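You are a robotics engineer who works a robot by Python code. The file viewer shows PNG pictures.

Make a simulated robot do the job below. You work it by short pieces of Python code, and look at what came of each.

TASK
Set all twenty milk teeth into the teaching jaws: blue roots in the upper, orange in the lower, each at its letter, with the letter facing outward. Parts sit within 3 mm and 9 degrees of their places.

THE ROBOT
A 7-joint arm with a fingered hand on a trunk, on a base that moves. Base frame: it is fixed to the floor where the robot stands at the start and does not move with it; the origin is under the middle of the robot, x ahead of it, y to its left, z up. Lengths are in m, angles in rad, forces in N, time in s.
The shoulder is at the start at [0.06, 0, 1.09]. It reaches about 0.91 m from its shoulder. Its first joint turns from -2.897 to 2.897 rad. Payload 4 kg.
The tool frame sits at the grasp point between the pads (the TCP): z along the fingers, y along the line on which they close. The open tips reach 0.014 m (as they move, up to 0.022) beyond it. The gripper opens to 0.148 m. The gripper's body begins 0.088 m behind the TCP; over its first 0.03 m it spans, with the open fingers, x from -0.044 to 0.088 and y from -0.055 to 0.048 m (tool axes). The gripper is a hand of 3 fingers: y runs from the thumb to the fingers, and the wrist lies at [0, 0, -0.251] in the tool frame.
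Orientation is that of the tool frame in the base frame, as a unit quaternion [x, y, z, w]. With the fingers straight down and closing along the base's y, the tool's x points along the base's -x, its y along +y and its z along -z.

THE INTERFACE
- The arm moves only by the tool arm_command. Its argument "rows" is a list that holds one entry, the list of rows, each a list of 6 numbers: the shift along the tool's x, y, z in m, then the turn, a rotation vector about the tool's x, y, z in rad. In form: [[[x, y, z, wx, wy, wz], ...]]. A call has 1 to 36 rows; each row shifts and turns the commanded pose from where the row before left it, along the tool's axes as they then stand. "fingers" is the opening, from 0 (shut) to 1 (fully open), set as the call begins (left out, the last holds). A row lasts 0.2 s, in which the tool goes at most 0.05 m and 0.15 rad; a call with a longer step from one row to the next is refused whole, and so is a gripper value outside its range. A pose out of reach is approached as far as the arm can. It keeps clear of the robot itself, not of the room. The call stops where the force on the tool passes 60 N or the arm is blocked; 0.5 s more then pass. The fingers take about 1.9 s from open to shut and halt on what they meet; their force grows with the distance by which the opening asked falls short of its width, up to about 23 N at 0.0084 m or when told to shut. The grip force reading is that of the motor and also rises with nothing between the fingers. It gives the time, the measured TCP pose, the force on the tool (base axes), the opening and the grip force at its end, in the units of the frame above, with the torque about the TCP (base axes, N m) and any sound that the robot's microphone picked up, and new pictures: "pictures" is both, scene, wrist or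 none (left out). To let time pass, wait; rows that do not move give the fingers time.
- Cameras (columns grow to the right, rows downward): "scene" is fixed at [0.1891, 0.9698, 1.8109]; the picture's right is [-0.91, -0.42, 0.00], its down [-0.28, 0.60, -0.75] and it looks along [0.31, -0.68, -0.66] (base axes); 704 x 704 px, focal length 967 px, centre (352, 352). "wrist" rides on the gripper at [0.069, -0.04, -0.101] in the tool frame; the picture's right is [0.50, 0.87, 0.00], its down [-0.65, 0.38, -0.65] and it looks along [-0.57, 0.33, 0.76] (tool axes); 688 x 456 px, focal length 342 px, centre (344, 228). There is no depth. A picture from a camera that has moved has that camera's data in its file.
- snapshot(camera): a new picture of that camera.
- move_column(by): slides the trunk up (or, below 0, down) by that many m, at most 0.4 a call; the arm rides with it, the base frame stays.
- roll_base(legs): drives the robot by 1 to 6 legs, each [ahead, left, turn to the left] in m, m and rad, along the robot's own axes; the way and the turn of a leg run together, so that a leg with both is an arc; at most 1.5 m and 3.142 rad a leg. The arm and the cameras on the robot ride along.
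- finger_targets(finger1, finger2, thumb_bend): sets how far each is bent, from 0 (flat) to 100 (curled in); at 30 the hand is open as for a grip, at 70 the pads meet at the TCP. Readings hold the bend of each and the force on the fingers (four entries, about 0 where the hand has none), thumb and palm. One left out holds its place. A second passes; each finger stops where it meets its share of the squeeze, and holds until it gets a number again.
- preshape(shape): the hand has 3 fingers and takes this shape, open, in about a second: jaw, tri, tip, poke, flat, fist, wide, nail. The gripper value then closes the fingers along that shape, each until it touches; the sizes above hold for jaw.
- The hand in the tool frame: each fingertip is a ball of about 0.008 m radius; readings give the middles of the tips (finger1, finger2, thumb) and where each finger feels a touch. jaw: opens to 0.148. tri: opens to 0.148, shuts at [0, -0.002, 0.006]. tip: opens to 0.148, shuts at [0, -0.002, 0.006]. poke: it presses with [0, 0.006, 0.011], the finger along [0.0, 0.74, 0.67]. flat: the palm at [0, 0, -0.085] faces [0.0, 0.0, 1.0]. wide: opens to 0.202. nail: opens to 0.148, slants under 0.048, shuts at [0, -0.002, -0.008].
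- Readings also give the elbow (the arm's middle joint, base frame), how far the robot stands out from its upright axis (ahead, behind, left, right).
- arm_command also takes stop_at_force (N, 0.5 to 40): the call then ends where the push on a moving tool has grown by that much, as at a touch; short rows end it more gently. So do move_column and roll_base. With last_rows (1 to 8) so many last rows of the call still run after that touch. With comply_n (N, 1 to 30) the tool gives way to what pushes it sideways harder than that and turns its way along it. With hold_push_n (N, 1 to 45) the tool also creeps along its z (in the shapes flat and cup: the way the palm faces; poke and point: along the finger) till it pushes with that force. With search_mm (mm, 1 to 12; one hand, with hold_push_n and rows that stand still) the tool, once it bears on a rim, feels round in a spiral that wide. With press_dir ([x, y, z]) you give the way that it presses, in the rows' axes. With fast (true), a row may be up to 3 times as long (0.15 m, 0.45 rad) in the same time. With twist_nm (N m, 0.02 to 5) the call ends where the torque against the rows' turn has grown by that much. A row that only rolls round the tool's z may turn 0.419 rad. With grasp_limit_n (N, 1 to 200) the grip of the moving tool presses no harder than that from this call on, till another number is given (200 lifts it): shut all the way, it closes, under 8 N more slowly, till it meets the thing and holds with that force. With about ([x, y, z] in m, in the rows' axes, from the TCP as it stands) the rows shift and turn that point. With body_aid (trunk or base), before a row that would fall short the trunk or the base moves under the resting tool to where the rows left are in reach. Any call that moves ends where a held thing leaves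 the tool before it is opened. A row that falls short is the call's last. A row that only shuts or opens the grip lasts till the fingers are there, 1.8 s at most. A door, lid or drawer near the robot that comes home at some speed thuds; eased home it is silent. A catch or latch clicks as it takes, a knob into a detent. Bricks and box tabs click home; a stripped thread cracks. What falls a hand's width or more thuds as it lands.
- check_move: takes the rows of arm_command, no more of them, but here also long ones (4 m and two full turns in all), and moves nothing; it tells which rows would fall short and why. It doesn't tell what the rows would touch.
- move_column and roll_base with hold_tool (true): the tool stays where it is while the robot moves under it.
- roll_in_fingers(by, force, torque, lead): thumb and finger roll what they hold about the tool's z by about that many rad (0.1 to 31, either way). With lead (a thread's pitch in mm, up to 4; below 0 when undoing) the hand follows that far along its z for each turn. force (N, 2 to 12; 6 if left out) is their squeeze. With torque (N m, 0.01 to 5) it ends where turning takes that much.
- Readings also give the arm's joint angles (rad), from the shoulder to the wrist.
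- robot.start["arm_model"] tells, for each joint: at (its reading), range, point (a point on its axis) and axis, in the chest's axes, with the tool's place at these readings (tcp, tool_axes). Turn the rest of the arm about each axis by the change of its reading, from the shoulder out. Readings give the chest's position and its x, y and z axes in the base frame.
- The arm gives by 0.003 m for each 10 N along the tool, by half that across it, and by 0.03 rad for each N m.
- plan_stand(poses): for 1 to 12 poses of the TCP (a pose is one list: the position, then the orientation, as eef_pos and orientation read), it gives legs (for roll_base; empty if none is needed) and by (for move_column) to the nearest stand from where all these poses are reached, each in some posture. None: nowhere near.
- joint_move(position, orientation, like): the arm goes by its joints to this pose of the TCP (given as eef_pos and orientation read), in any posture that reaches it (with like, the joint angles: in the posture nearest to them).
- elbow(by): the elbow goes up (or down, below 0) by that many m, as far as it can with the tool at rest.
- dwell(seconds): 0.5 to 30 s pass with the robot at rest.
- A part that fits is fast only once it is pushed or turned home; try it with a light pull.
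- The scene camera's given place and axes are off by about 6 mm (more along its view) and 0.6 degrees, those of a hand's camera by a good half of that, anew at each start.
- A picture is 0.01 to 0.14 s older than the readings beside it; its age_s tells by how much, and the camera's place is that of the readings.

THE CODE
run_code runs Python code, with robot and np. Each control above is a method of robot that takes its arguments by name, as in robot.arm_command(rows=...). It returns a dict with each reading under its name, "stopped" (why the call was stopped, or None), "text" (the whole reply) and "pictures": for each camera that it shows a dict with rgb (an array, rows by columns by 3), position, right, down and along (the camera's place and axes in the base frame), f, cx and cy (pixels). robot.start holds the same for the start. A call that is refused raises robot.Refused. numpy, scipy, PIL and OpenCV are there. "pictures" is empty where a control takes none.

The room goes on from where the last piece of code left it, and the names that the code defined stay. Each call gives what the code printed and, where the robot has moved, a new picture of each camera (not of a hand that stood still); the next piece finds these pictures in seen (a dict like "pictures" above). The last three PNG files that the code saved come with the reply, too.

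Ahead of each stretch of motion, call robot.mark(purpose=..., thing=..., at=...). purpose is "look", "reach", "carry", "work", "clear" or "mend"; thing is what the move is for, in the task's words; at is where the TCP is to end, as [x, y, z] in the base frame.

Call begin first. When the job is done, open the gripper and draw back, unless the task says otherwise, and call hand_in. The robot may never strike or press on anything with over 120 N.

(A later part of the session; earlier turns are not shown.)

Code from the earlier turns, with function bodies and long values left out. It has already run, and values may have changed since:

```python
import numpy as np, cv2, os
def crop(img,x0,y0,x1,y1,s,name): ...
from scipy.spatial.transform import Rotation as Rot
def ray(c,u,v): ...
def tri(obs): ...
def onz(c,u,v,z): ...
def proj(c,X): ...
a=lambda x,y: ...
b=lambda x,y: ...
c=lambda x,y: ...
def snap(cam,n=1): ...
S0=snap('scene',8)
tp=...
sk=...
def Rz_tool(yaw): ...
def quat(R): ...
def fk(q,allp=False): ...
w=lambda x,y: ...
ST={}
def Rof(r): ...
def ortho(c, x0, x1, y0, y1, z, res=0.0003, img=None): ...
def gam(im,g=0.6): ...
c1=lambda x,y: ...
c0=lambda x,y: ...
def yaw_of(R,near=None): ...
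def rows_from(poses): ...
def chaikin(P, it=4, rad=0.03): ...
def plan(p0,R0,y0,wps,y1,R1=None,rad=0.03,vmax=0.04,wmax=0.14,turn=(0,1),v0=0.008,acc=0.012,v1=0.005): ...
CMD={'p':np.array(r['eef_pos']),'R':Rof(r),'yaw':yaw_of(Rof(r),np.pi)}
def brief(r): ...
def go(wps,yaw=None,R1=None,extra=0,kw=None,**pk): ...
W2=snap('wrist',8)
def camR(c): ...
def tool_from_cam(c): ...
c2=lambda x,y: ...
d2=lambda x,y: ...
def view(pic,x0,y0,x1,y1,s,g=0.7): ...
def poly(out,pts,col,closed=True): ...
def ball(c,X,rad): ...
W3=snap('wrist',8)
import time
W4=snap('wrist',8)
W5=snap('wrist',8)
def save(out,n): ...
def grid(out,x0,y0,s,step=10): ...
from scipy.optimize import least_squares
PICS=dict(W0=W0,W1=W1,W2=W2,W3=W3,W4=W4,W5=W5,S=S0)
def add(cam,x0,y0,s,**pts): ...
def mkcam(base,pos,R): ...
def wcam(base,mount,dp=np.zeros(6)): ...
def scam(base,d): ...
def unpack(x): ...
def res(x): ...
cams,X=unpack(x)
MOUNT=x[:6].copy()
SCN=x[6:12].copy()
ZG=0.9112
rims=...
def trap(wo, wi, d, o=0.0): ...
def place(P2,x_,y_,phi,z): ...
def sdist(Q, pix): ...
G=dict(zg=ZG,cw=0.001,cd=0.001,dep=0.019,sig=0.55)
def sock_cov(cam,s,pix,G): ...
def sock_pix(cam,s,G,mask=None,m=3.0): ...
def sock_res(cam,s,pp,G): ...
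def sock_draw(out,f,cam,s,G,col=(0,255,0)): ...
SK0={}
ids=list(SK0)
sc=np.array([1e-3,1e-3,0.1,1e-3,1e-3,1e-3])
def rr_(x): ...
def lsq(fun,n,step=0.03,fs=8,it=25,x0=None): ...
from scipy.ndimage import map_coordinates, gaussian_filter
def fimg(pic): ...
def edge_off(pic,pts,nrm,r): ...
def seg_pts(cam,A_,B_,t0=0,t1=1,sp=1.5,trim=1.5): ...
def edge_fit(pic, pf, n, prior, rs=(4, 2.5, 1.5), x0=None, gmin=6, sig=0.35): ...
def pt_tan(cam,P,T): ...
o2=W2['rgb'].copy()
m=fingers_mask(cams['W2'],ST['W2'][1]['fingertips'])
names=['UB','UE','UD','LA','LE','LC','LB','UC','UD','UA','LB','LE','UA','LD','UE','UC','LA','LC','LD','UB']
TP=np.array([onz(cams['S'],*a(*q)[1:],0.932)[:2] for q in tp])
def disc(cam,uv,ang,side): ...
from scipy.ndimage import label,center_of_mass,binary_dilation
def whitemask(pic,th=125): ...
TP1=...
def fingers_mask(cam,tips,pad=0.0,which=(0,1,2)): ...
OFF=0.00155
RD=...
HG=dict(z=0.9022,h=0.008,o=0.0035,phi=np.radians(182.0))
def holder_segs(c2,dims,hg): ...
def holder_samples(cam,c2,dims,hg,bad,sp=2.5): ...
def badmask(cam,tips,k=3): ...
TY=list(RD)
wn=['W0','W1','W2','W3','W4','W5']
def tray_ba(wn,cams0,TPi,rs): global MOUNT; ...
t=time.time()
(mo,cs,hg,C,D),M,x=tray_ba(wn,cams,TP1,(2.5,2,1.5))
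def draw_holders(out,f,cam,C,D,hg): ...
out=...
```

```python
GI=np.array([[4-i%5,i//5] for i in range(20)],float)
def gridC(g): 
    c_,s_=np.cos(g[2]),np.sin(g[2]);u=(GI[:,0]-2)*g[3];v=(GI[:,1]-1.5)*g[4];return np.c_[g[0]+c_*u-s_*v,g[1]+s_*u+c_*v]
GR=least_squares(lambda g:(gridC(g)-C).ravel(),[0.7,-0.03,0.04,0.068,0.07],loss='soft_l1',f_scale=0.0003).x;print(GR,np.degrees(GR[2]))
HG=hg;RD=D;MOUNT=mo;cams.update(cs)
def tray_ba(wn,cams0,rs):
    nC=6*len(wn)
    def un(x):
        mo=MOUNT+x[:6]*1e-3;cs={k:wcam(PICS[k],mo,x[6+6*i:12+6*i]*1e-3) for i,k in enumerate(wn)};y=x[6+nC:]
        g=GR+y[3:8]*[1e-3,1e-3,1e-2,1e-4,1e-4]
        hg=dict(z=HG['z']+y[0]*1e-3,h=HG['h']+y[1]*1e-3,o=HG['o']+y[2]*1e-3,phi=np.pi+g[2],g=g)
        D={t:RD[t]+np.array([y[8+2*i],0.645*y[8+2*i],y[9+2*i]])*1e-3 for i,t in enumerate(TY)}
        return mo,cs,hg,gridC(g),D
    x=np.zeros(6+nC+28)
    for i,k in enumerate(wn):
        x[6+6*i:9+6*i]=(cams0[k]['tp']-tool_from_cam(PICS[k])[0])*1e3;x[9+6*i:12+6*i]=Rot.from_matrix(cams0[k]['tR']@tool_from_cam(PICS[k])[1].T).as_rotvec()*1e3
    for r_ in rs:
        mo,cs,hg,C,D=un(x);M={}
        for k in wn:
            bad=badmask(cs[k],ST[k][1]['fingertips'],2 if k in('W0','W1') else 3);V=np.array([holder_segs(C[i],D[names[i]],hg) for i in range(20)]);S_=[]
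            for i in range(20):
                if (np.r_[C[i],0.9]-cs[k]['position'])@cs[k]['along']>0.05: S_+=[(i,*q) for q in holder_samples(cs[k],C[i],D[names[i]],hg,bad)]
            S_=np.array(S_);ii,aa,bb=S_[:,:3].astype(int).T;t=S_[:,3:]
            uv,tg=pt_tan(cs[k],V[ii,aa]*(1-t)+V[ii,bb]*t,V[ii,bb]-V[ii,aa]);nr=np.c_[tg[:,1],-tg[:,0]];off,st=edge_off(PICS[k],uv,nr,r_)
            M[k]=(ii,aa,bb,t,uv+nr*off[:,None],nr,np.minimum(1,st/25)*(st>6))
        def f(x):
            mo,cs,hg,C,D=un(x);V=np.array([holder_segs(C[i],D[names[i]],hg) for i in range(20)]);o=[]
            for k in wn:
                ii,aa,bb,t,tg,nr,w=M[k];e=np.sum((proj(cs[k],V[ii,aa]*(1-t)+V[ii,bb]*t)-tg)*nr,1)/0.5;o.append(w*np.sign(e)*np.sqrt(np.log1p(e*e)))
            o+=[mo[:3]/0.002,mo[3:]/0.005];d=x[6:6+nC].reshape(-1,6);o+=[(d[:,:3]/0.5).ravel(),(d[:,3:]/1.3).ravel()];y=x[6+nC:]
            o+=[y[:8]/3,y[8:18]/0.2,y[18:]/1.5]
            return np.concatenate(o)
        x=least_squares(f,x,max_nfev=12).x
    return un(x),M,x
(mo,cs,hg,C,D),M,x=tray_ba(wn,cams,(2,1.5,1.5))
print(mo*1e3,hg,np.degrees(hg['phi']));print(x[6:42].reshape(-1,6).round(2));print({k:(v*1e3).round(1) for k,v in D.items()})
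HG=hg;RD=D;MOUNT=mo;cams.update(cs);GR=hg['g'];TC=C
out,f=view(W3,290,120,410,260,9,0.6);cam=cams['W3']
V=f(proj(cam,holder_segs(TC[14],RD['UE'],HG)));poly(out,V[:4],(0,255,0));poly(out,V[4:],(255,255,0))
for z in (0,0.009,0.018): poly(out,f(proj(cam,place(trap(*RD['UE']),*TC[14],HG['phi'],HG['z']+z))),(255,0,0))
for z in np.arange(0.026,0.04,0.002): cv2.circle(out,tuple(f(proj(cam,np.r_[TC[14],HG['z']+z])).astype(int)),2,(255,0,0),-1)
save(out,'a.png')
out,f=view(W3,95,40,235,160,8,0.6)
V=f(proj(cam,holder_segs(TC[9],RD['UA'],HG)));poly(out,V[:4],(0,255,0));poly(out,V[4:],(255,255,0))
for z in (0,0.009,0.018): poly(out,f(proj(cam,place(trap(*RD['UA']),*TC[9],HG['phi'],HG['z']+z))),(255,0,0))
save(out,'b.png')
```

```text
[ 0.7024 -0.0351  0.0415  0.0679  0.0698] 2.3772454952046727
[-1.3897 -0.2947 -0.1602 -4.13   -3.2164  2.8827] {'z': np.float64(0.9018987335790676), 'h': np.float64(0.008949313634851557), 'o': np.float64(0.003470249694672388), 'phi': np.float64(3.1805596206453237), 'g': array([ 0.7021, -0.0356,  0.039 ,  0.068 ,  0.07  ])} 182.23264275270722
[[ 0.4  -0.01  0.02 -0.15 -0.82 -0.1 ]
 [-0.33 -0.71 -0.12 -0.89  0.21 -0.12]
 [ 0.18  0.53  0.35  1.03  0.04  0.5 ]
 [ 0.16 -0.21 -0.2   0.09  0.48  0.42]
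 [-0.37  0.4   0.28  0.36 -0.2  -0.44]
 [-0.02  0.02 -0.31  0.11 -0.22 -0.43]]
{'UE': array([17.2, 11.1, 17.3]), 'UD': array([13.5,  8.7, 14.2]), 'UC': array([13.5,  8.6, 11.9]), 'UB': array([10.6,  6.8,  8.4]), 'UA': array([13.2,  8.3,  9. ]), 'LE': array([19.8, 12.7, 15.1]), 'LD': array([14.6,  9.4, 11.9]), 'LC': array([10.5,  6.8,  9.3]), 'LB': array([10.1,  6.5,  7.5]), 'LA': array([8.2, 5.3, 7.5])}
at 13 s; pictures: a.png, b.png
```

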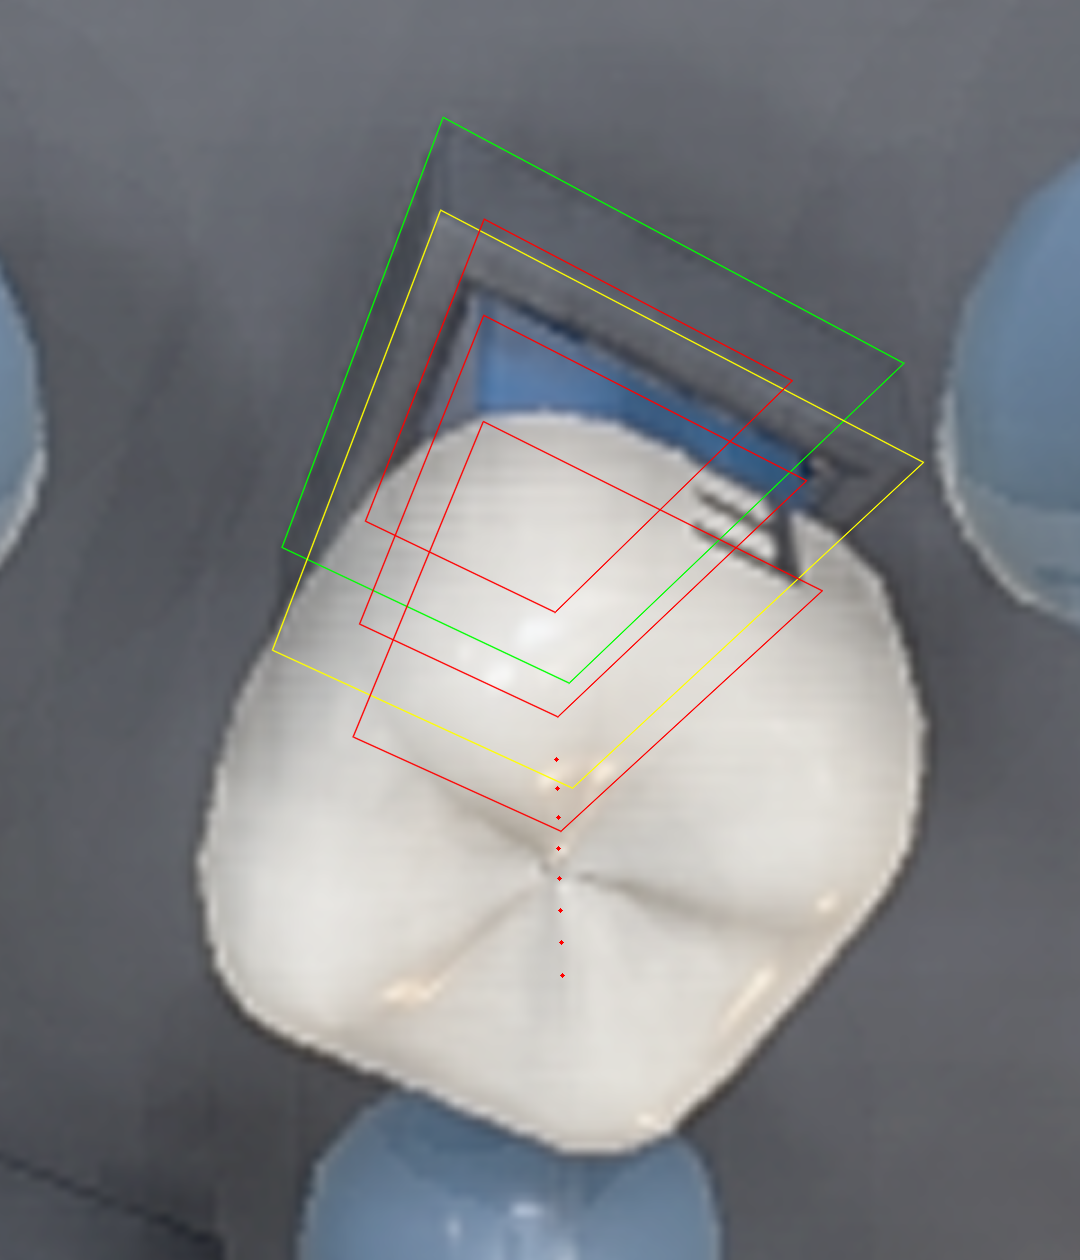

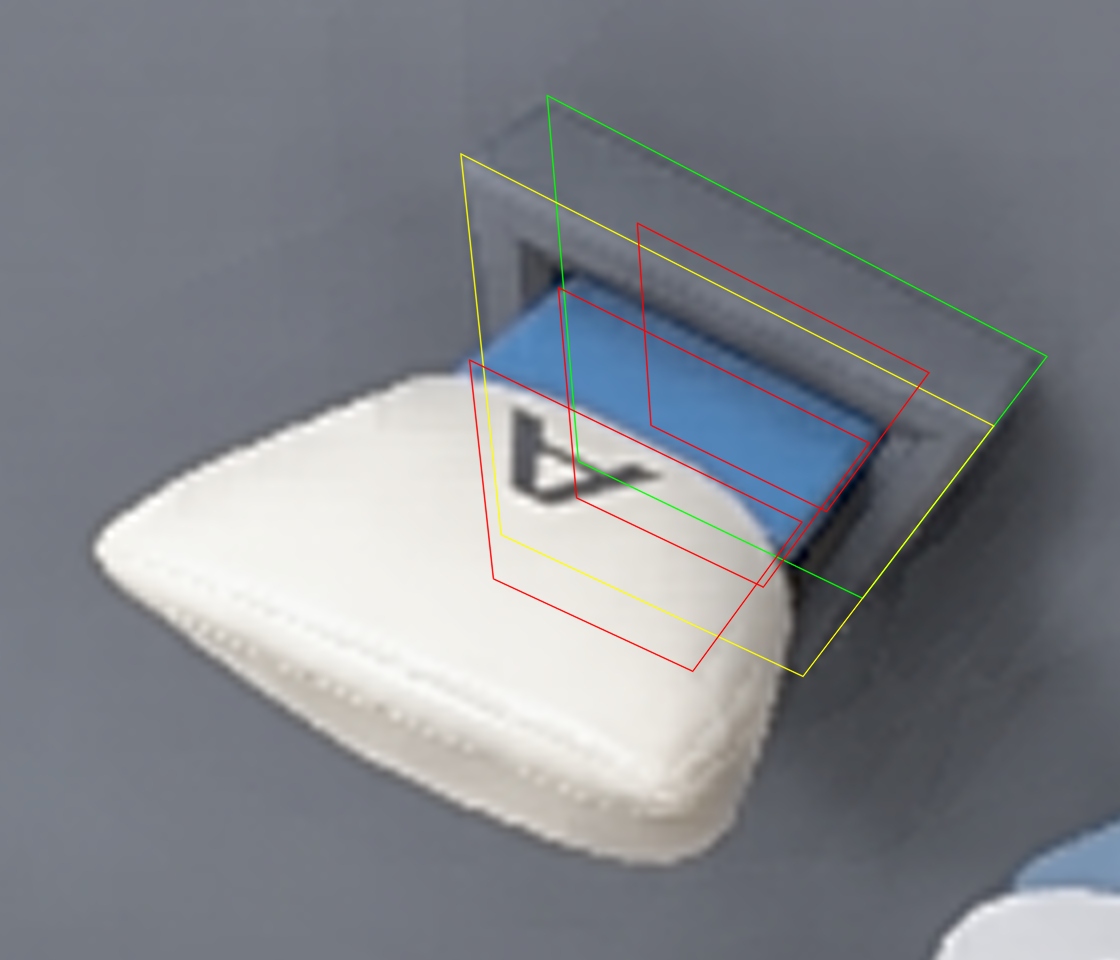

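```python
from scipy.ndimage import binary_fill_holes, gaussian_filter1d
CR={t:np.array(v)/1000 for t,v in dict(UE=(25,28,18),UD=(21,24,16),UC=(20,19,20),UB=(15.5,13,17),UA=(19.5,15,18),LE=(29,25,17),LD=(22,20,18),LC=(16,15,19),LB=(14,12,18),LA=(12.5,12,16)).items()}
RL=0.018
def Tmat(p,R): T=np.eye(4);T[:3,:3]=R;T[:3,3]=p;return T
def RZ(a_): return Rot.from_rotvec([0,0,a_]).as_matrix()
def ap(T,P): return P@T[:3,:3].T+T[:3,3]
def tray_T(i): return Tmat(np.r_[TC[i],HG['z']],RZ(HG['phi']))
def tool_T(cam): return Tmat(cam['tp'],cam['tR'])
def loc_tray(pic,tips,x0=None):
    c0_=wcam(pic,MOUNT);bad=badmask(c0_,tips,3);V=np.array([holder_segs(TC[i],RD[names[i]],HG) for i in range(20)]);S_=[]
    for i in range(20):
        v=np.r_[TC[i],0.9]-c0_['position']
        if v@c0_['along']>0.05 and np.linalg.norm(v)<0.33: S_+=[(i,*q) for q in holder_samples(c0_,TC[i],RD[names[i]],HG,bad,2.0)]
    S_=np.array(S_);ii,aa,bb=S_[:,:3].astype(int).T;t=S_[:,3:];P=V[ii,aa]*(1-t)+V[ii,bb]*t;Tn=V[ii,bb]-V[ii,aa]
    best=None
    for x0 in [np.zeros(6)]+[np.r_[0.7*s*e,0,0,0] for e in np.eye(3) for s in (1,-1)]:
        x,tg,e=edge_fit(pic,lambda x:pt_tan(wcam(pic,MOUNT,x*1e-3),P,Tn),6,lambda x:np.r_[x[:3]/0.6,x[3:]/1.3],rs=(2.5,1.5,1.2),x0=x0)
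        sc_=np.sum(np.exp(-0.5*(e/0.4)**2))
        if best is None or sc_>best[0]: best=(sc_,x,len(e))
    print('tray fix mm/mrad',best[1].round(2),'score %.0f of %d'%(best[0],len(P)))
    return wcam(pic,MOUNT,best[1]*1e-3)
def crown_outline(cam,i):
    T=tray_T(i);md,ll,h=CR[names[i]];cc=proj(cam,ap(T,np.array([0,0,RL+0.62*h]))).astype(int)
    I=cam['rgb'].astype(float);m=(I.min(2)>105)&(I[...,0]>=I[...,2]-3)
    lim=np.zeros(m.shape,np.uint8);box=np.array([[sx*ll*0.56,sy*md*0.56,RL+sz*h] for sx in(-1,1) for sy in(-1,1) for sz in(-0.05,1.12)])
    cv2.fillConvexPoly(lim,cv2.convexHull(proj(cam,ap(T,box)).astype(np.int32)),1)
    L,n=label(m&(lim>0));m=binary_fill_holes(L==L[cc[1],cc[0]]);m=cv2.morphologyEx(m.astype(np.uint8),cv2.MORPH_CLOSE,np.ones((7,7),np.uint8))
    ct=max(cv2.findContours(m,cv2.RETR_EXTERNAL,cv2.CHAIN_APPROX_NONE)[0],key=len)[:,0].astype(float)+0.5
    ct=gaussian_filter1d(ct,2,axis=0,mode='wrap')[::2];tg=np.roll(ct,-1,0)-np.roll(ct,1,0);tg/=np.linalg.norm(tg,axis=1)[:,None];nr=np.c_[tg[:,1],-tg[:,0]]
    off,st=edge_off(cam,ct,nr,1.5);ct=ct+nr*off[:,None];Ti=np.linalg.inv(T);P=[];Tn=[]
    for u,t in zip(ct,tg):
        p,d=ray(cam,*u);s=np.linspace(0.09,0.18,400)[:,None];Q=ap(Ti,p+d*s);zz=(Q[:,2]-RL)/h;k=names[i][1]
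        tx=np.ones_like(zz) if k in 'DE' else np.clip(1.45-1.25*zz,0.15,1);ty=tx if k=='C' else 1
        g=np.abs(Q[:,0]/(ll/2*tx))**2.6+np.abs(Q[:,1]/(md/2*ty))**2.6+np.abs(2*zz-1)**5;j=g.argmin();P.append(Q[j])
        Tn.append(Ti[:3,:3]@(cam['right']*t[0]+cam['down']*t[1]))
    return np.array(P),np.array(Tn),st>25
def root_samples(t):
    V=np.c_[trap(*RD[t]),np.zeros(4)];P=[];Tn=[];tag=[]
    for k in range(4):
        j=(k+1)%4;L=np.linalg.norm(V[j]-V[k])
        for s in np.arange(0.0007,L-0.0006,0.0005): P.append(V[k]+(V[j]-V[k])*s/L);Tn.append((V[j]-V[k])/L);tag.append(k)
        for s in np.arange(0.001,RL,0.0007): P.append(V[k]+[0,0,s]);Tn.append([0,0,1.]);tag.append(4+k)
    return np.array(P),np.array(Tn),np.array(tag),V
def inhand(pic,tips,t,outl,T0,show=None,x0=None,zsig=0.4,rs=(5,3,2,1.3,1.3),extra_mask=None):
    # T0: tooth in the tool frame as expected; returns the fitted one
    cam=wcam(pic,MOUNT);TT=tool_T(cam);Pc,Tc,okc=outl;Pr,Tr,tag,V=root_samples(t);piv=np.array([0,0,0.025])
    def TX(x):
        R=Rot.from_rotvec(np.radians(x[3:6])).as_matrix();return T0@Tmat(piv-R@piv+x[:3]*1e-3,R)
    fm=fingers_mask(cam,tips,0.0,(0,2))
    if extra_mask is not None: fm=fm|extra_mask
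    def run(x):
        for r_ in rs:
            T=TT@TX(x);uc=proj(cam,ap(T,Pc));ur=proj(cam,ap(T,Pr));cp=ap(np.linalg.inv(T),cam['position']);vis=[]
            for k in range(4):
                e=V[(k+1)%4]-V[k];n_=np.array([e[1],-e[0],0]);v=cp-V[k];vis.append(n_@v/np.linalg.norm(n_)/np.linalg.norm(v)>0.05)
            vv=np.array(vis+[vis[k] or vis[k-1] for k in range(4)])[tag]
            dc=np.array([cv2.pointPolygonTest(uc.astype(np.float32),(float(u[0]),float(u[1])),True) for u in ur])
            kr=vv&(dc<-2)&~fm[ur[:,1].astype(int),ur[:,0].astype(int)];kc=okc&~fm[uc[:,1].astype(int),uc[:,0].astype(int)]
            P=np.vstack([Pc[kc],Pr[kr]]);Tn=np.vstack([Tc[kc],Tr[kr]])
            def pf(x):
                T=TT@TX(x);return pt_tan(cam,ap(T,P),Tn@T[:3,:3].T)
            x,tg,e=edge_fit(pic,pf,6,lambda x:np.r_[x[:2]/2,x[2]/zsig,x[3:5]/5,x[5]/8],rs=(r_,),x0=x,gmin=8)
        return np.sum(np.exp(-0.5*(e/0.4)**2)),x,tg,e,len(P)
    starts=[x0] if x0 is not None else [np.zeros(6)]+[np.array(q,float) for q in [(0,0,0,4,0,0),(0,0,0,-4,0,0),(0,0,0,0,4,0),(0,0,0,0,-4,0),(0,0,0,0,0,7),(0,0,0,0,0,-7)]]
    sc_,x,tg,e,n=max((run(s_) for s_ in starts),key=lambda q:q[0]);T=TX(x)
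    print('in hand: shift mm',x[:3].round(2),'turn deg',x[3:].round(1),'score %.0f of %d'%(sc_,n),'root at',(T[:3,3]*1e3).round(2))
    if show is not None:
        out,f=show;W_=TT@T;poly(out,f(proj(cam,ap(W_,V))),(255,255,0))
        for k in range(2): poly(out,f(proj(cam,ap(W_,np.array([V[k],V[k]+[0,0,0.012]])))),(255,255,0),False)
        poly(out,f(proj(cam,ap(W_,Pc))),(255,0,0))
        for q,ee in zip(tg,e): cv2.circle(out,tuple(f(q).astype(int)),1,(0,255,0) if abs(ee)<0.6 else (0,0,255),-1)
    return T,x
cam3=loc_tray(W3,ST['W3'][1]['fingertips']);cam4=loc_tray(W4,ST['W4'][1]['fingertips'])
OUTL=crown_outline(cam3,14);T0=np.linalg.inv(tool_T(cam4))@tray_T(14);print(T0[:3,3]*1e3)
o1=view(W4,290,130,400,260,6,0.7);inhand(W4,ST['W4'][1]['fingertips'],'UE',OUTL,T0,o1)
o2=view(W5,290,130,400,260,6,0.7);TH,xh=inhand(W5,ST['W5'][1]['fingertips'],'UE',OUTL,T0,o2)
inhand(W5,ST['W5'][1]['fingertips'],'UE',OUTL,T0,zsig=5)
save(np.hstack([o1[0],o2[0]]),'a.png')
```

```text
tray fix mm/mrad [ 0.16 -0.19 -0.19 -0.16  0.44  0.22] score 342 of 449
tray fix mm/mrad [-0.37  0.37  0.27  0.28 -0.27 -0.36] score 266 of 341
[ 0.537  -0.5487 29.3668]
in hand: shift mm [-0.84  1.16 -0.05] turn deg [ 1.4  1.1 -1.4] score 113 of 175 root at [-0.76 -2.34 29.41]
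in hand: shift mm [-1.53  0.48 -0.53] turn deg [-0.9  0.7  0.1] score 144 of 176 root at [-1.3  -0.61 29.89]
in hand: shift mm [-1.63  0.42 -0.69] turn deg [-0.9  0.6  0.1] score 145 of 177 root at [-1.37 -0.57 30.05]
at 13 s; pictures: a.png
```

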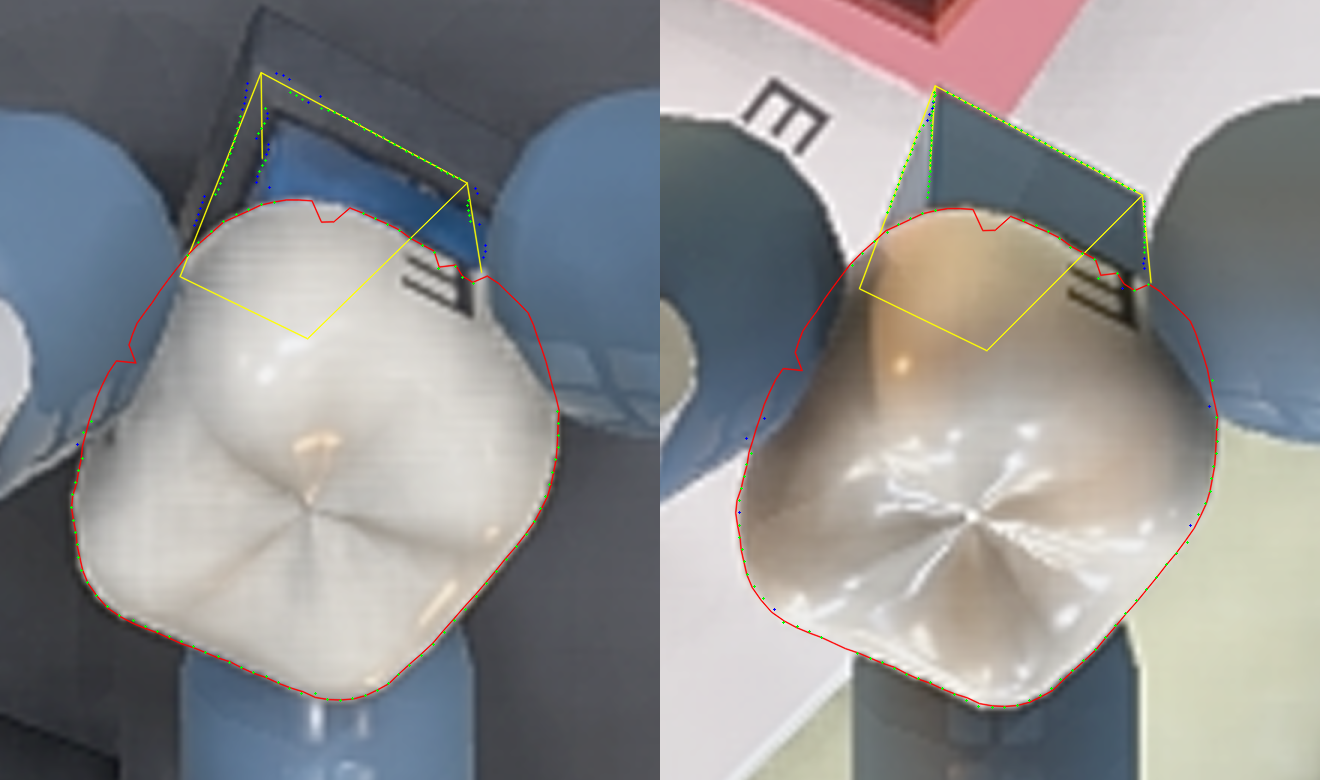

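```python
def fit_socks(cam,S_,ids,mask=None):
    for i in ids:
        pp=sock_pix(cam,S_[i],G,mask)
        x,r0=lsq(lambda x:sock_res(cam,S_[i]+x*sc,pp,G),6);S_[i]=S_[i]+x*sc
G.update(cw=0.0012,cd=0.0012,sig=0.35,dep=0.019)
cam5=cams['W5']
for i,q in rims.items():
    P=np.array([onz(cam5,*u,ZG)[:2] for u in q]);SK0[i][:2]=P.mean(0)
fit_socks(cam5,SK0,ids)
for i in ids: s_=SK0[i];print(i,s_[:2],np.degrees(s_[2]).round(1),(s_[3:]*1000).round(2))
def goal_from(cam,Tt):
    # commanded pose that puts the true tool at Tt, given the true pose in cam
    dR=Tt[:3,:3]@cam['tR'].T;R=dR@CMD['R'];p=CMD['p']+Tt[:3,3]-cam['tp']
    return p,R,np.degrees(yaw_of(R,CMD['yaw']))
s_=SK0[0];Tt=Tmat([s_[0],s_[1],ZG+0.007],RZ(s_[2]))@np.linalg.inv(TH);p,R,yw=goal_from(cam5,Tt);print(Tt[:3,3],p,yw,R[:2,2])
robot.mark(purpose="carry",thing="blue-rooted tooth E to the upper jaw",at=Tt[:3,3].round(4).tolist())
r=go([p+[0,0,0.02],p],yaw=yw,R1=R,vmax=0.02,acc=0.006,kw=dict(pictures='none'))
W6=snap('wrist',8);S6=snap('scene',4);ST['W6']=(W6,r);PICS['W6']=W6;print(tool_from_cam(W6)[0])
o2=view(W6,270,110,410,260,7,0.7);TH,xh=inhand(W6,r['fingertips'],'UE',OUTL,T0,o2,x0=xh,rs=(2,1.3))
sock_draw(*o2,wcam(W6,MOUNT),SK0[0],G);save(o2[0],'a.png')
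out,f=view(S6,100,320,220,440,8,1.0);save(out,'c.png')
```

```text
0 [0.827 0.225] -11.4 [20.58 13.43 20.29]
1 [0.8309 0.2504] -4.8 [17.43 11.33 17.3 ]
2 [0.8307 0.2732] 7.0 [16.77 10.79 14.89]
3 [0.8254 0.2927] 24.9 [14.11  9.09 11.3 ]
4 [0.8131 0.3085] 51.8 [16.98 10.5  11.93]
5 [0.7929 0.3164] 84.8 [17.22 10.55 11.95]
6 [0.7733 0.3131] 112.0 [14.28  8.97 11.34]
[0.8278 0.2237 0.9481] [0.8296 0.2253 0.9487] -11.331033902715859 [0.0152 0.0177]
t 14.3 p [0.8291 0.2243 0.9474] yaw -11.6 zaxis [0.0157 0.0165] err mm [-0.5 -1.  -1.3] F [0.2, 0.6, 0.1] w 0.0241 g 7.9 stop None
[0.828  0.2239 0.9479]
in hand: shift mm [-1.39  0.61 -0.32] turn deg [-0.4 -0.2  0.1] score 135 of 179 root at [-0.75 -0.96 29.69]
at 14 s; pictures: scene, wrist, a.png, c.png
```

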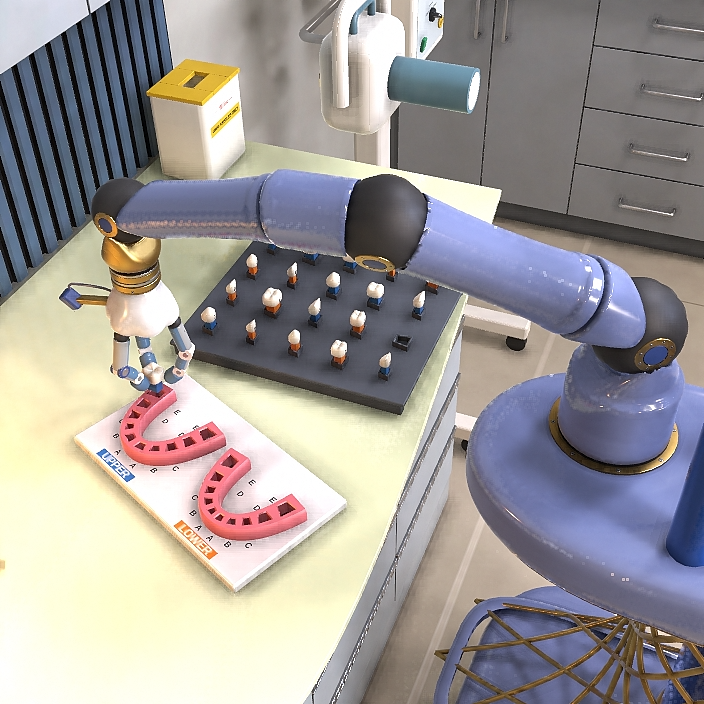

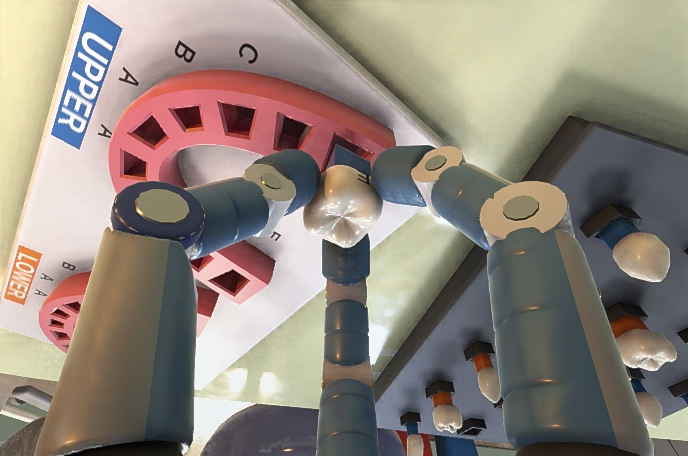

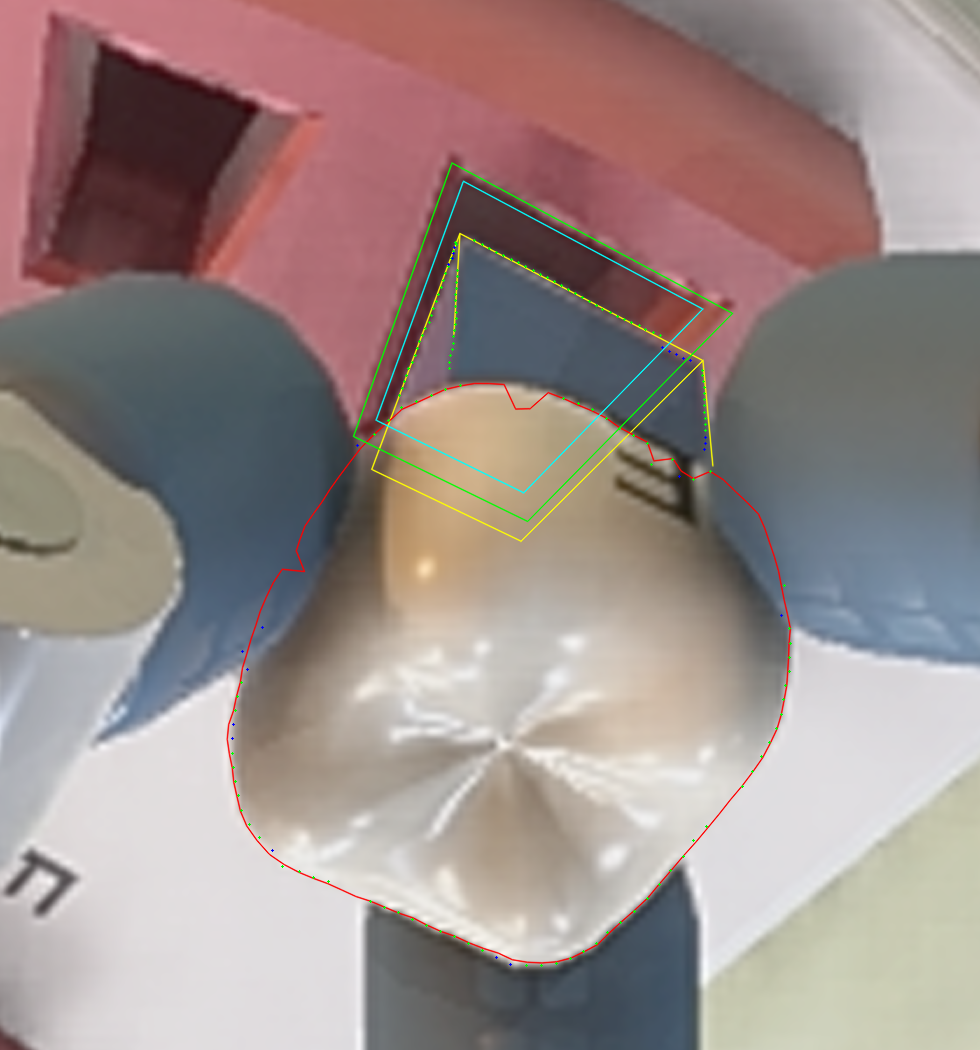

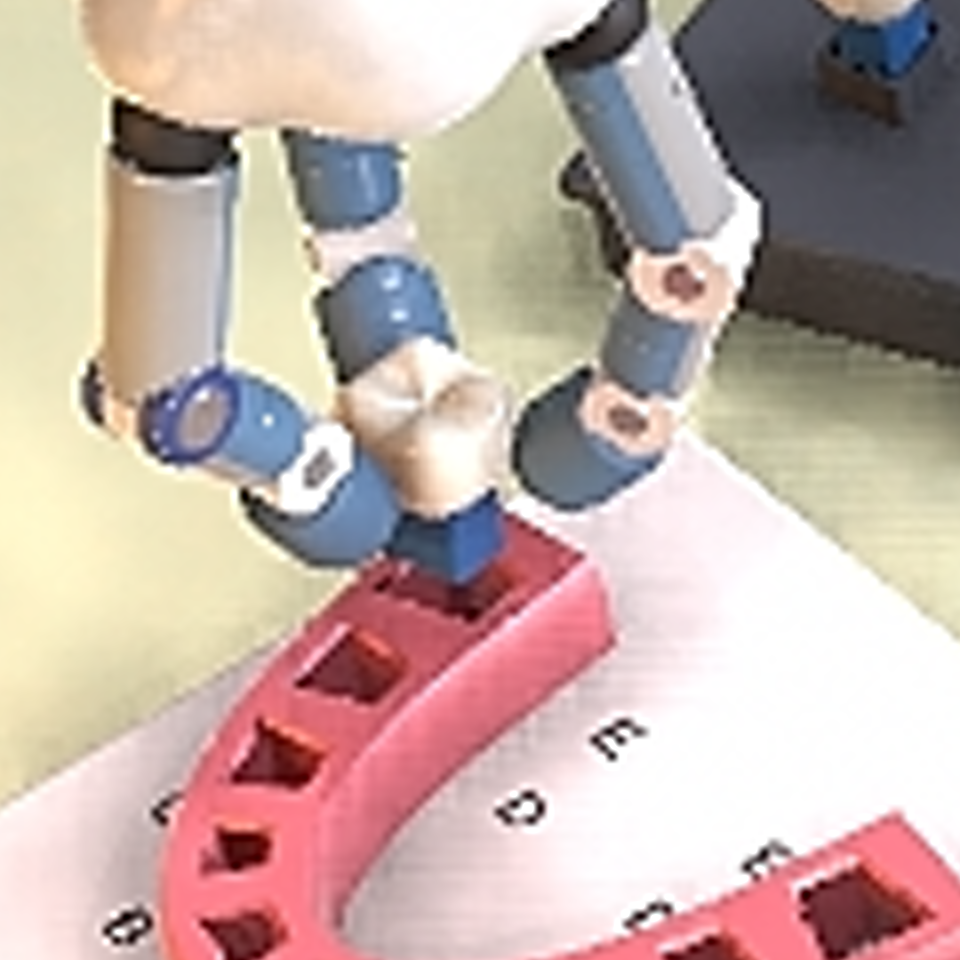

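```python
def fimg(pic):
    if 'fi2' not in pic:
        I=255*(pic['rgb']/255.)**0.7;Y=I.mean(2,keepdims=True);pic['fi2']=gaussian_filter(Y+2.0*(I-Y),(0.45,0.45,0))
    return pic['fi2']
_fimg_chroma=fimg
def _fimg_plain(pic):
    if 'fi' not in pic: pic['fi']=gaussian_filter(255*(pic['rgb']/255.)**0.7,(0.4,0.4,0))
    return pic['fi']
for k in ('W5','W6'): inhand(PICS[k],ST[k][1]['fingertips'],'UE',OUTL,T0)
SN=['U'+c_ for c_ in 'EDCBAABCDE']+['L'+c_ for c_ in 'EDCBAABCDE']
def rimdims(t):
    Q=trap(*RD[t],OFF);return np.array([2*Q[1,1],2*Q[2,1],2*Q[0,0]])
# first guess of the symmetric model from the scene picture
CSc=scam(S0,SCN);SP=np.array([onz(CSc,*b(*q)[1:],ZG-0.0008)[:2] for q in sk]);SP+=np.mean([SK0[i][:2]-SP[i] for i in range(7)],0)
beta=np.radians(68.4)
def jaw_socks(J):
    # J: beta, lateral offsets (2), then per type u, v, dphi, wo, wi, d
    be=J[0];ev=np.array([np.cos(be),np.sin(be)]);eu=np.array([np.sin(be),-np.cos(be)]);S_=[]
    for i,t in enumerate(SN):
        q=J[3+6*TY.index(t):9+6*TY.index(t)];sg=1 if i%10<5 else -1
        S_.append(np.r_[np.array([0.7,0.3])+eu*(J[1+i//10]+sg*q[0])+ev*q[1],be-sg*q[2],q[3:]])
    return np.array(S_)
ev=np.array([np.cos(beta),np.sin(beta)]);eu=np.array([np.sin(beta),-np.cos(beta)]);U=(SP-[0.7,0.3])@eu;Vv=(SP-[0.7,0.3])@ev
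J=[beta,U[:10].mean(),U[10:].mean()];dph=dict(UE=79.8,UD=73.2,UC=61.4,UB=43.5,UA=16.5,LE=76,LD=66,LC=52,LB=34,LA=12)
for t in TY:
    i,j=[k for k in range(20) if SN[k]==t];J+=[(U[i]-U[j])/2,(Vv[i]+Vv[j])/2,np.radians(dph[t]),*rimdims(t)]
J=np.array(J);SKs=jaw_socks(J)
def tooth_mask(cam,T,t,root=True):
    md,ll,h=CR[t];th=np.linspace(0,2*np.pi,24);se=lambda v:np.sign(v)*np.abs(v)**0.7;P=[]
    for zz,k in ((0,0.8),(0.25,1.05),(0.6,1.05),(1.08,0.9)):
        kx=k*(1 if t[1] in 'DE' or zz<0.5 else (0.8 if zz<0.7 else 0.3));ky=kx if t[1]=='C' else k
        P.append(np.c_[kx*ll/2*se(np.cos(th)),ky*md/2*se(np.sin(th)),np.full(24,RL+zz*h)])
    m=np.zeros(cam['rgb'].shape[:2],np.uint8);cv2.fillConvexPoly(m,cv2.convexHull(proj(cam,ap(T,np.vstack(P))).astype(np.int32)),1)
    if root:
        Q=trap(*RD[t]);cv2.fillConvexPoly(m,cv2.convexHull(proj(cam,ap(T,np.vstack([np.c_[Q,np.zeros(4)],np.c_[Q,np.full(4,RL)]]))).astype(np.int32)),1)
    return binary_dilation(m>0,iterations=2)
def measure_socks(cam,S_,idl,mask,full=True,minfrac=0.0):
    M={}
    for i in idl:
        if (np.r_[S_[i][:2],ZG]-cam['position'])@cam['along']<0.05: continue
        pp=sock_pix(cam,S_[i],G,mask);p0=sock_pix(cam,S_[i],G,None)
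        if pp is None or len(pp[0])<minfrac*len(p0[0]): continue
        s_=S_[i].copy();fr=len(pp[0])/len(p0[0]);fl=full and fr>0.85 and len(pp[0])>350;n=6 if fl else (3 if full and fr>0.85 else 2)
        for it in range(2):
            x,r0=lsq(lambda x:sock_res(cam,s_+np.r_[x,np.zeros(6-n)]*sc,pp,G),n,step=0.05,it=12);s_=s_+np.r_[x,np.zeros(6-n)]*sc
            pp=sock_pix(cam,s_,G,mask)
            if pp is None: break
        if pp is not None: M[i]=(s_,n,proj(cam,place(trap(*s_[3:]),*s_[:3],G['zg'])),fr,r0.std())
    return M
t=time.time();MS={}
cams['W6']=wcam(W6,MOUNT);cams['S']=CSc
for k in ('W5','W6'):
    m=fingers_mask(cams[k],ST[k][1]['fingertips'],0.0005)|tooth_mask(cams[k],tool_T(cams[k])@TH,'UE');MS[k]=measure_socks(cams[k],SKs,range(20),m)
MS['S']=measure_socks(CSc,SKs,range(20),None)
print(time.time()-t)
for k in MS:
    for i,m in MS[k].items(): print(k,i,SN[i],m[1],((m[0]-SKs[i])/sc).round(2),round(m[3],2),round(m[4],1))
out,f=view(S0,110,370,320,550,6,1.0)
for i,m in MS['S'].items(): sock_draw(out,f,CSc,m[0],G)
save(out,'a.png')
```

```text
in hand: shift mm [-1.53  0.48 -0.53] turn deg [-0.9  0.7  0.1] score 144 of 176 root at [-1.3  -0.61 29.89]
in hand: shift mm [-1.39  0.61 -0.32] turn deg [-0.5 -0.1 -0.1] score 137 of 179 root at [-0.82 -0.96 29.69]
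7.96143651008606
W5 0 UE 6 [-0.24  0.21 -0.    0.02  0.22 -0.19] 1.0 15.4
W5 1 UD 6 [-0.24  0.96 -0.01  0.22 -0.01 -0.05] 1.0 8.3
W5 2 UC 6 [-0.3   0.78  0.   -0.48 -0.31 -0.12] 1.0 7.2
W5 3 UB 6 [ 0.31 -0.2  -0.   -0.4  -0.16 -0.19] 1.0 6.2
W5 4 UA 6 [-0.24 -0.47  0.12 -0.32  0.03  0.03] 1.0 7.2
W5 5 UA 6 [-0.16 -0.38 -0.01 -0.62 -0.07 -0.79] 1.0 10.1
W5 6 UB 2 [-0.03 -0.29  0.    0.    0.    0.  ] 0.82 8.4
W6 1 UD 2 [0.21 1.22 0.   0.   0.   0.  ] 0.65 10.1
W6 2 UC 6 [ 0.13  1.08  0.03 -0.41 -0.23 -0.05] 1.0 8.6
W6 3 UB 6 [ 0.33  0.02  0.08 -0.68 -0.12 -0.97] 1.0 8.8
W6 4 UA 6 [ 0.05 -0.16  0.03 -0.28  0.03 -0.1 ] 1.0 7.3
W6 5 UA 6 [ 0.19 -0.31  0.05 -0.61 -0.17 -0.11] 0.85 8.5
W6 9 UE 2 [ 0.94 -0.55  0.    0.    0.    0.  ] 0.7 21.8
W6 14 LA 2 [-1.01  0.84  0.    0.    0.    0.  ] 0.45 12.3
W6 15 LA 2 [-0.8   0.75  0.    0.    0.    0.  ] 0.52 9.1
S 0 UE 3 [-1.48  0.51 -0.2   0.    0.    0.  ] 1.0 24.7
S 1 UD 3 [-1.2   1.02  0.03  0.    0.    0.  ] 1.0 21.8
S 2 UC 3 [-1.22  1.45 -0.38  0.    0.    0.  ] 1.0 19.5
S 3 UB 3 [-0.44  0.35 -0.43  0.    0.    0.  ] 1.0 13.2
S 4 UA 3 [-1.43 -0.16  0.57  0.    0.    0.  ] 1.0 15.6
S 5 UA 3 [-1.41 -0.32 -0.03  0.    0.    0.  ] 1.0 11.3
S 6 UB 3 [-1.36 -0.45 -0.11  0.    0.    0.  ] 1.0 13.9
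S 7 UC 3 [-0.09 -0.15  0.22  0.    0.    0.  ] 1.0 14.7
S 8 UD 3 [ 0.35 -0.2   0.4   0.    0.    0.  ] 1.0 16.4
S 9 UE 3 [0.93 0.19 0.38 0.   0.   0.  ] 1.0 22.0
S 10 LE 6 [-1.15  1.15 -0.19 -2.45 -0.32 -1.14] 1.0 15.1
S 11 LD 3 [-1.41  1.65 -0.45  0.    0.    0.  ] 1.0 11.7
S 12 LC 3 [-0.18  0.15 -0.16  0.    0.    0.  ] 1.0 17.0
S 13 LB 3 [-0.31  0.62 -0.63  0.    0.    0.  ] 1.0 12.8
S 14 LA 3 [-1.5  -0.06  0.69  0.    0.    0.  ] 1.0 11.6
S 15 LA 3 [-1.31 -0.01  0.01  0.    0.    0.  ] 1.0 11.4
S 16 LB 3 [-1.51 -0.18  0.15  0.    0.    0.  ] 1.0 10.7
S 17 LC 3 [-0.53  0.01  0.07  0.    0.    0.  ] 1.0 11.3
S 18 LD 3 [0.18 0.34 0.25 0.   0.   0.  ] 1.0 12.4
S 19 LE 6 [ 1.08 -0.12  0.36  0.07 -0.13 -0.12] 1.0 14.5
at 14 s; pictures: a.png
```

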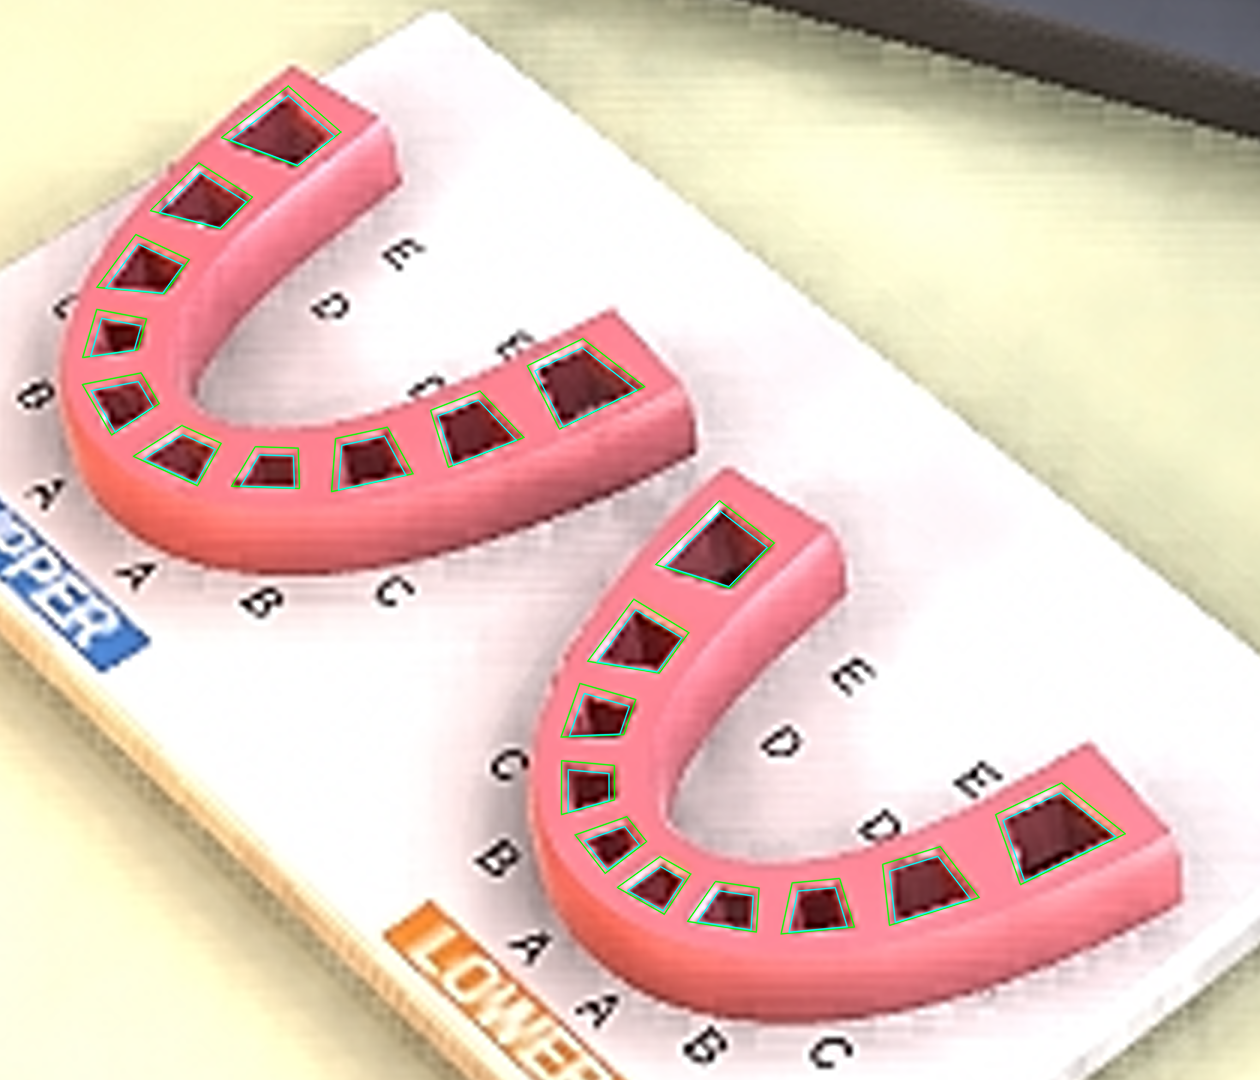

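```python
print(edge_off.__globals__ is globals(), edge_off.__globals__['fimg'] is fimg, go.__globals__['CMD'] is CMD, 'fi2' in W5, 'fi' in W5, PICS['W5'] is W5)
import inspect
print(edge_off.__globals__['fimg'].__code__.co_consts, fimg.__code__.co_consts)
```

```text
True True True True True True
(None, 'fi2', 255, 'rgb', 255.0, 0.7, 2, True, ('keepdims',), 2.0, (0.45, 0.45, 0)) (None, 'fi2', 255, 'rgb', 255.0, 0.7, 2, True, ('keepdims',), 2.0, (0.45, 0.45, 0))
at 14 s; pictures: none, as the robot has not moved
```

```python
print(np.abs(W5['fi2']-W5['fi']).mean())
for fimg in (_fimg_plain,_fimg_chroma):
    for k in ('W5','W6'): inhand(PICS[k],ST[k][1]['fingertips'],'UE',OUTL,T0,x0=np.zeros(6))
o1=view(W5,322,135,382,195,11,0.7);o2=view(W6,322,135,382,195,11,0.7)
save(np.hstack([o1[0],o2[0]]),'a.png')
```

```text
9.189937954932946
in hand: shift mm [-1.53  0.48 -0.53] turn deg [-0.9  0.7  0.1] score 144 of 176 root at [-1.3  -0.61 29.89]
in hand: shift mm [-1.39  0.61 -0.32] turn deg [-0.4 -0.2  0.1] score 136 of 179 root at [-0.76 -0.96 29.69]
in hand: shift mm [-1.53  0.48 -0.53] turn deg [-0.9  0.7  0.1] score 144 of 176 root at [-1.3  -0.61 29.89]
in hand: shift mm [-1.39  0.61 -0.32] turn deg [-0.5 -0.1 -0.1] score 137 of 179 root at [-0.82 -0.96 29.69]
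at 14 s; pictures: a.png
```

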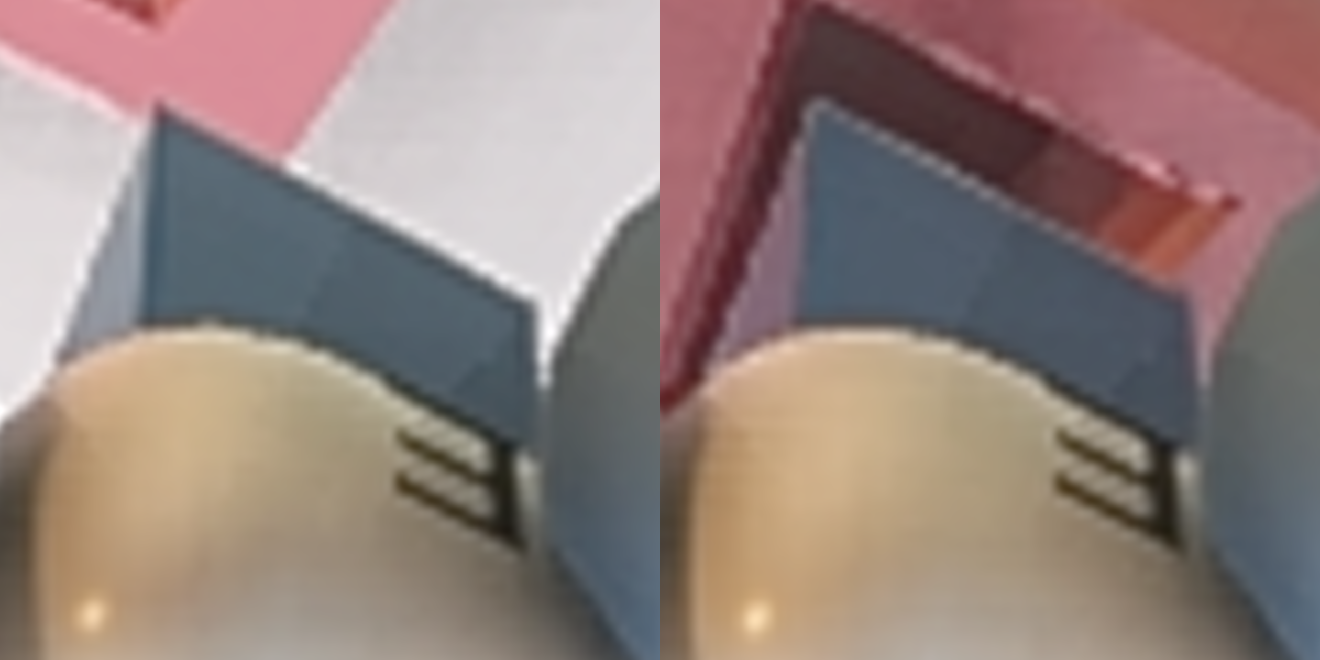

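```python
GAM=2.2
def edge_off(pic,pts,nrm,r):
    I=fimg(pic);o=np.arange(-r-1,r+1.01,0.25);tn=np.c_[-nrm[:,1],nrm[:,0]]
    def prof(I,base,o):
        pr=0
        for k in (-1,0,1):
            Q=base[:,None,:]+nrm[:,None,:]*o[None,:,None]+k*tn[:,None,:]-0.5
            pr=pr+np.stack([map_coordinates(I[...,ch],[Q[...,1],Q[...,0]],order=1,mode='nearest') for ch in range(3)],-1)/3
        return pr
    pr=prof(I,pts,o);g=np.linalg.norm(pr[:,6:]-pr[:,:-6],axis=2);oo=o[3:-3]
    pk=np.zeros_like(g,bool);pk[:,1:-1]=(g[:,1:-1]>=g[:,:-2])&(g[:,1:-1]>=g[:,2:])
    sc_=np.sqrt(g)*np.exp(-0.5*(oo/(0.9*r))**2)*pk;j=np.clip(sc_.argmax(1),1,len(oo)-2);i=np.arange(len(j))
    a_,b_,c_=g[i,j-1],g[i,j],g[i,j+1];off=oo[j]+0.25*np.clip(0.5*(a_-c_)/(a_-2*b_+c_-1e-9),-1,1)
    if GAM:
        key='lin%.1f'%GAM
        if key not in pic: pic[key]=(pic['rgb']/255.)**GAM
        for it in range(2):
            o2=np.linspace(-1.25,1.25,11);p2=prof(pic[key],pts+nrm*off[:,None],o2);dc=p2[:,-1]-p2[:,0]
            fr=np.einsum('nkc,nc->nk',p2-p2[:,:1],dc)/(np.sum(dc*dc,1)[:,None]+1e-9);fr=np.clip(fr,0,1)
            off=off+np.clip(1.25-0.25*(fr[:,1:]+fr[:,:-1]).sum(1)/2,-0.5,0.5)*(1 if it==0 else 0.5)
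    return off,b_*(sc_.max(1)>0)
for GAM in (0,1.0,2.2):
    print(GAM);OUTL=crown_outline(cam3,14)
    for k in ('W5','W6'): inhand(PICS[k],ST[k][1]['fingertips'],'UE',OUTL,T0,x0=np.zeros(6),zsig=2)
```

```text
0
in hand: shift mm [-1.65  0.41 -0.7 ] turn deg [-0.9  0.6  0.1] score 146 of 178 root at [-1.37 -0.57 30.06]
in hand: shift mm [-1.47  0.56 -0.45] turn deg [-0.4 -0.1 -0.1] score 138 of 179 root at [-0.88 -0.93 29.82]
1.0
in hand: shift mm [-1.6   0.44 -0.63] turn deg [-0.9  0.6  0.1] score 145 of 178 root at [-1.33 -0.6  29.99]
in hand: shift mm [-1.42  0.58 -0.38] turn deg [-0.4 -0.1  0. ] score 136 of 179 root at [-0.82 -0.94 29.75]
2.2
in hand: shift mm [-1.45  0.53 -0.42] turn deg [-0.9  0.6  0.1] score 144 of 178 root at [-1.18 -0.68 29.79]
in hand: shift mm [-1.33  0.63 -0.24] turn deg [-0.5 -0.   0.1] score 138 of 180 root at [-0.78 -0.95 29.61]
at 14 s; pictures: none, as the robot has not moved
```

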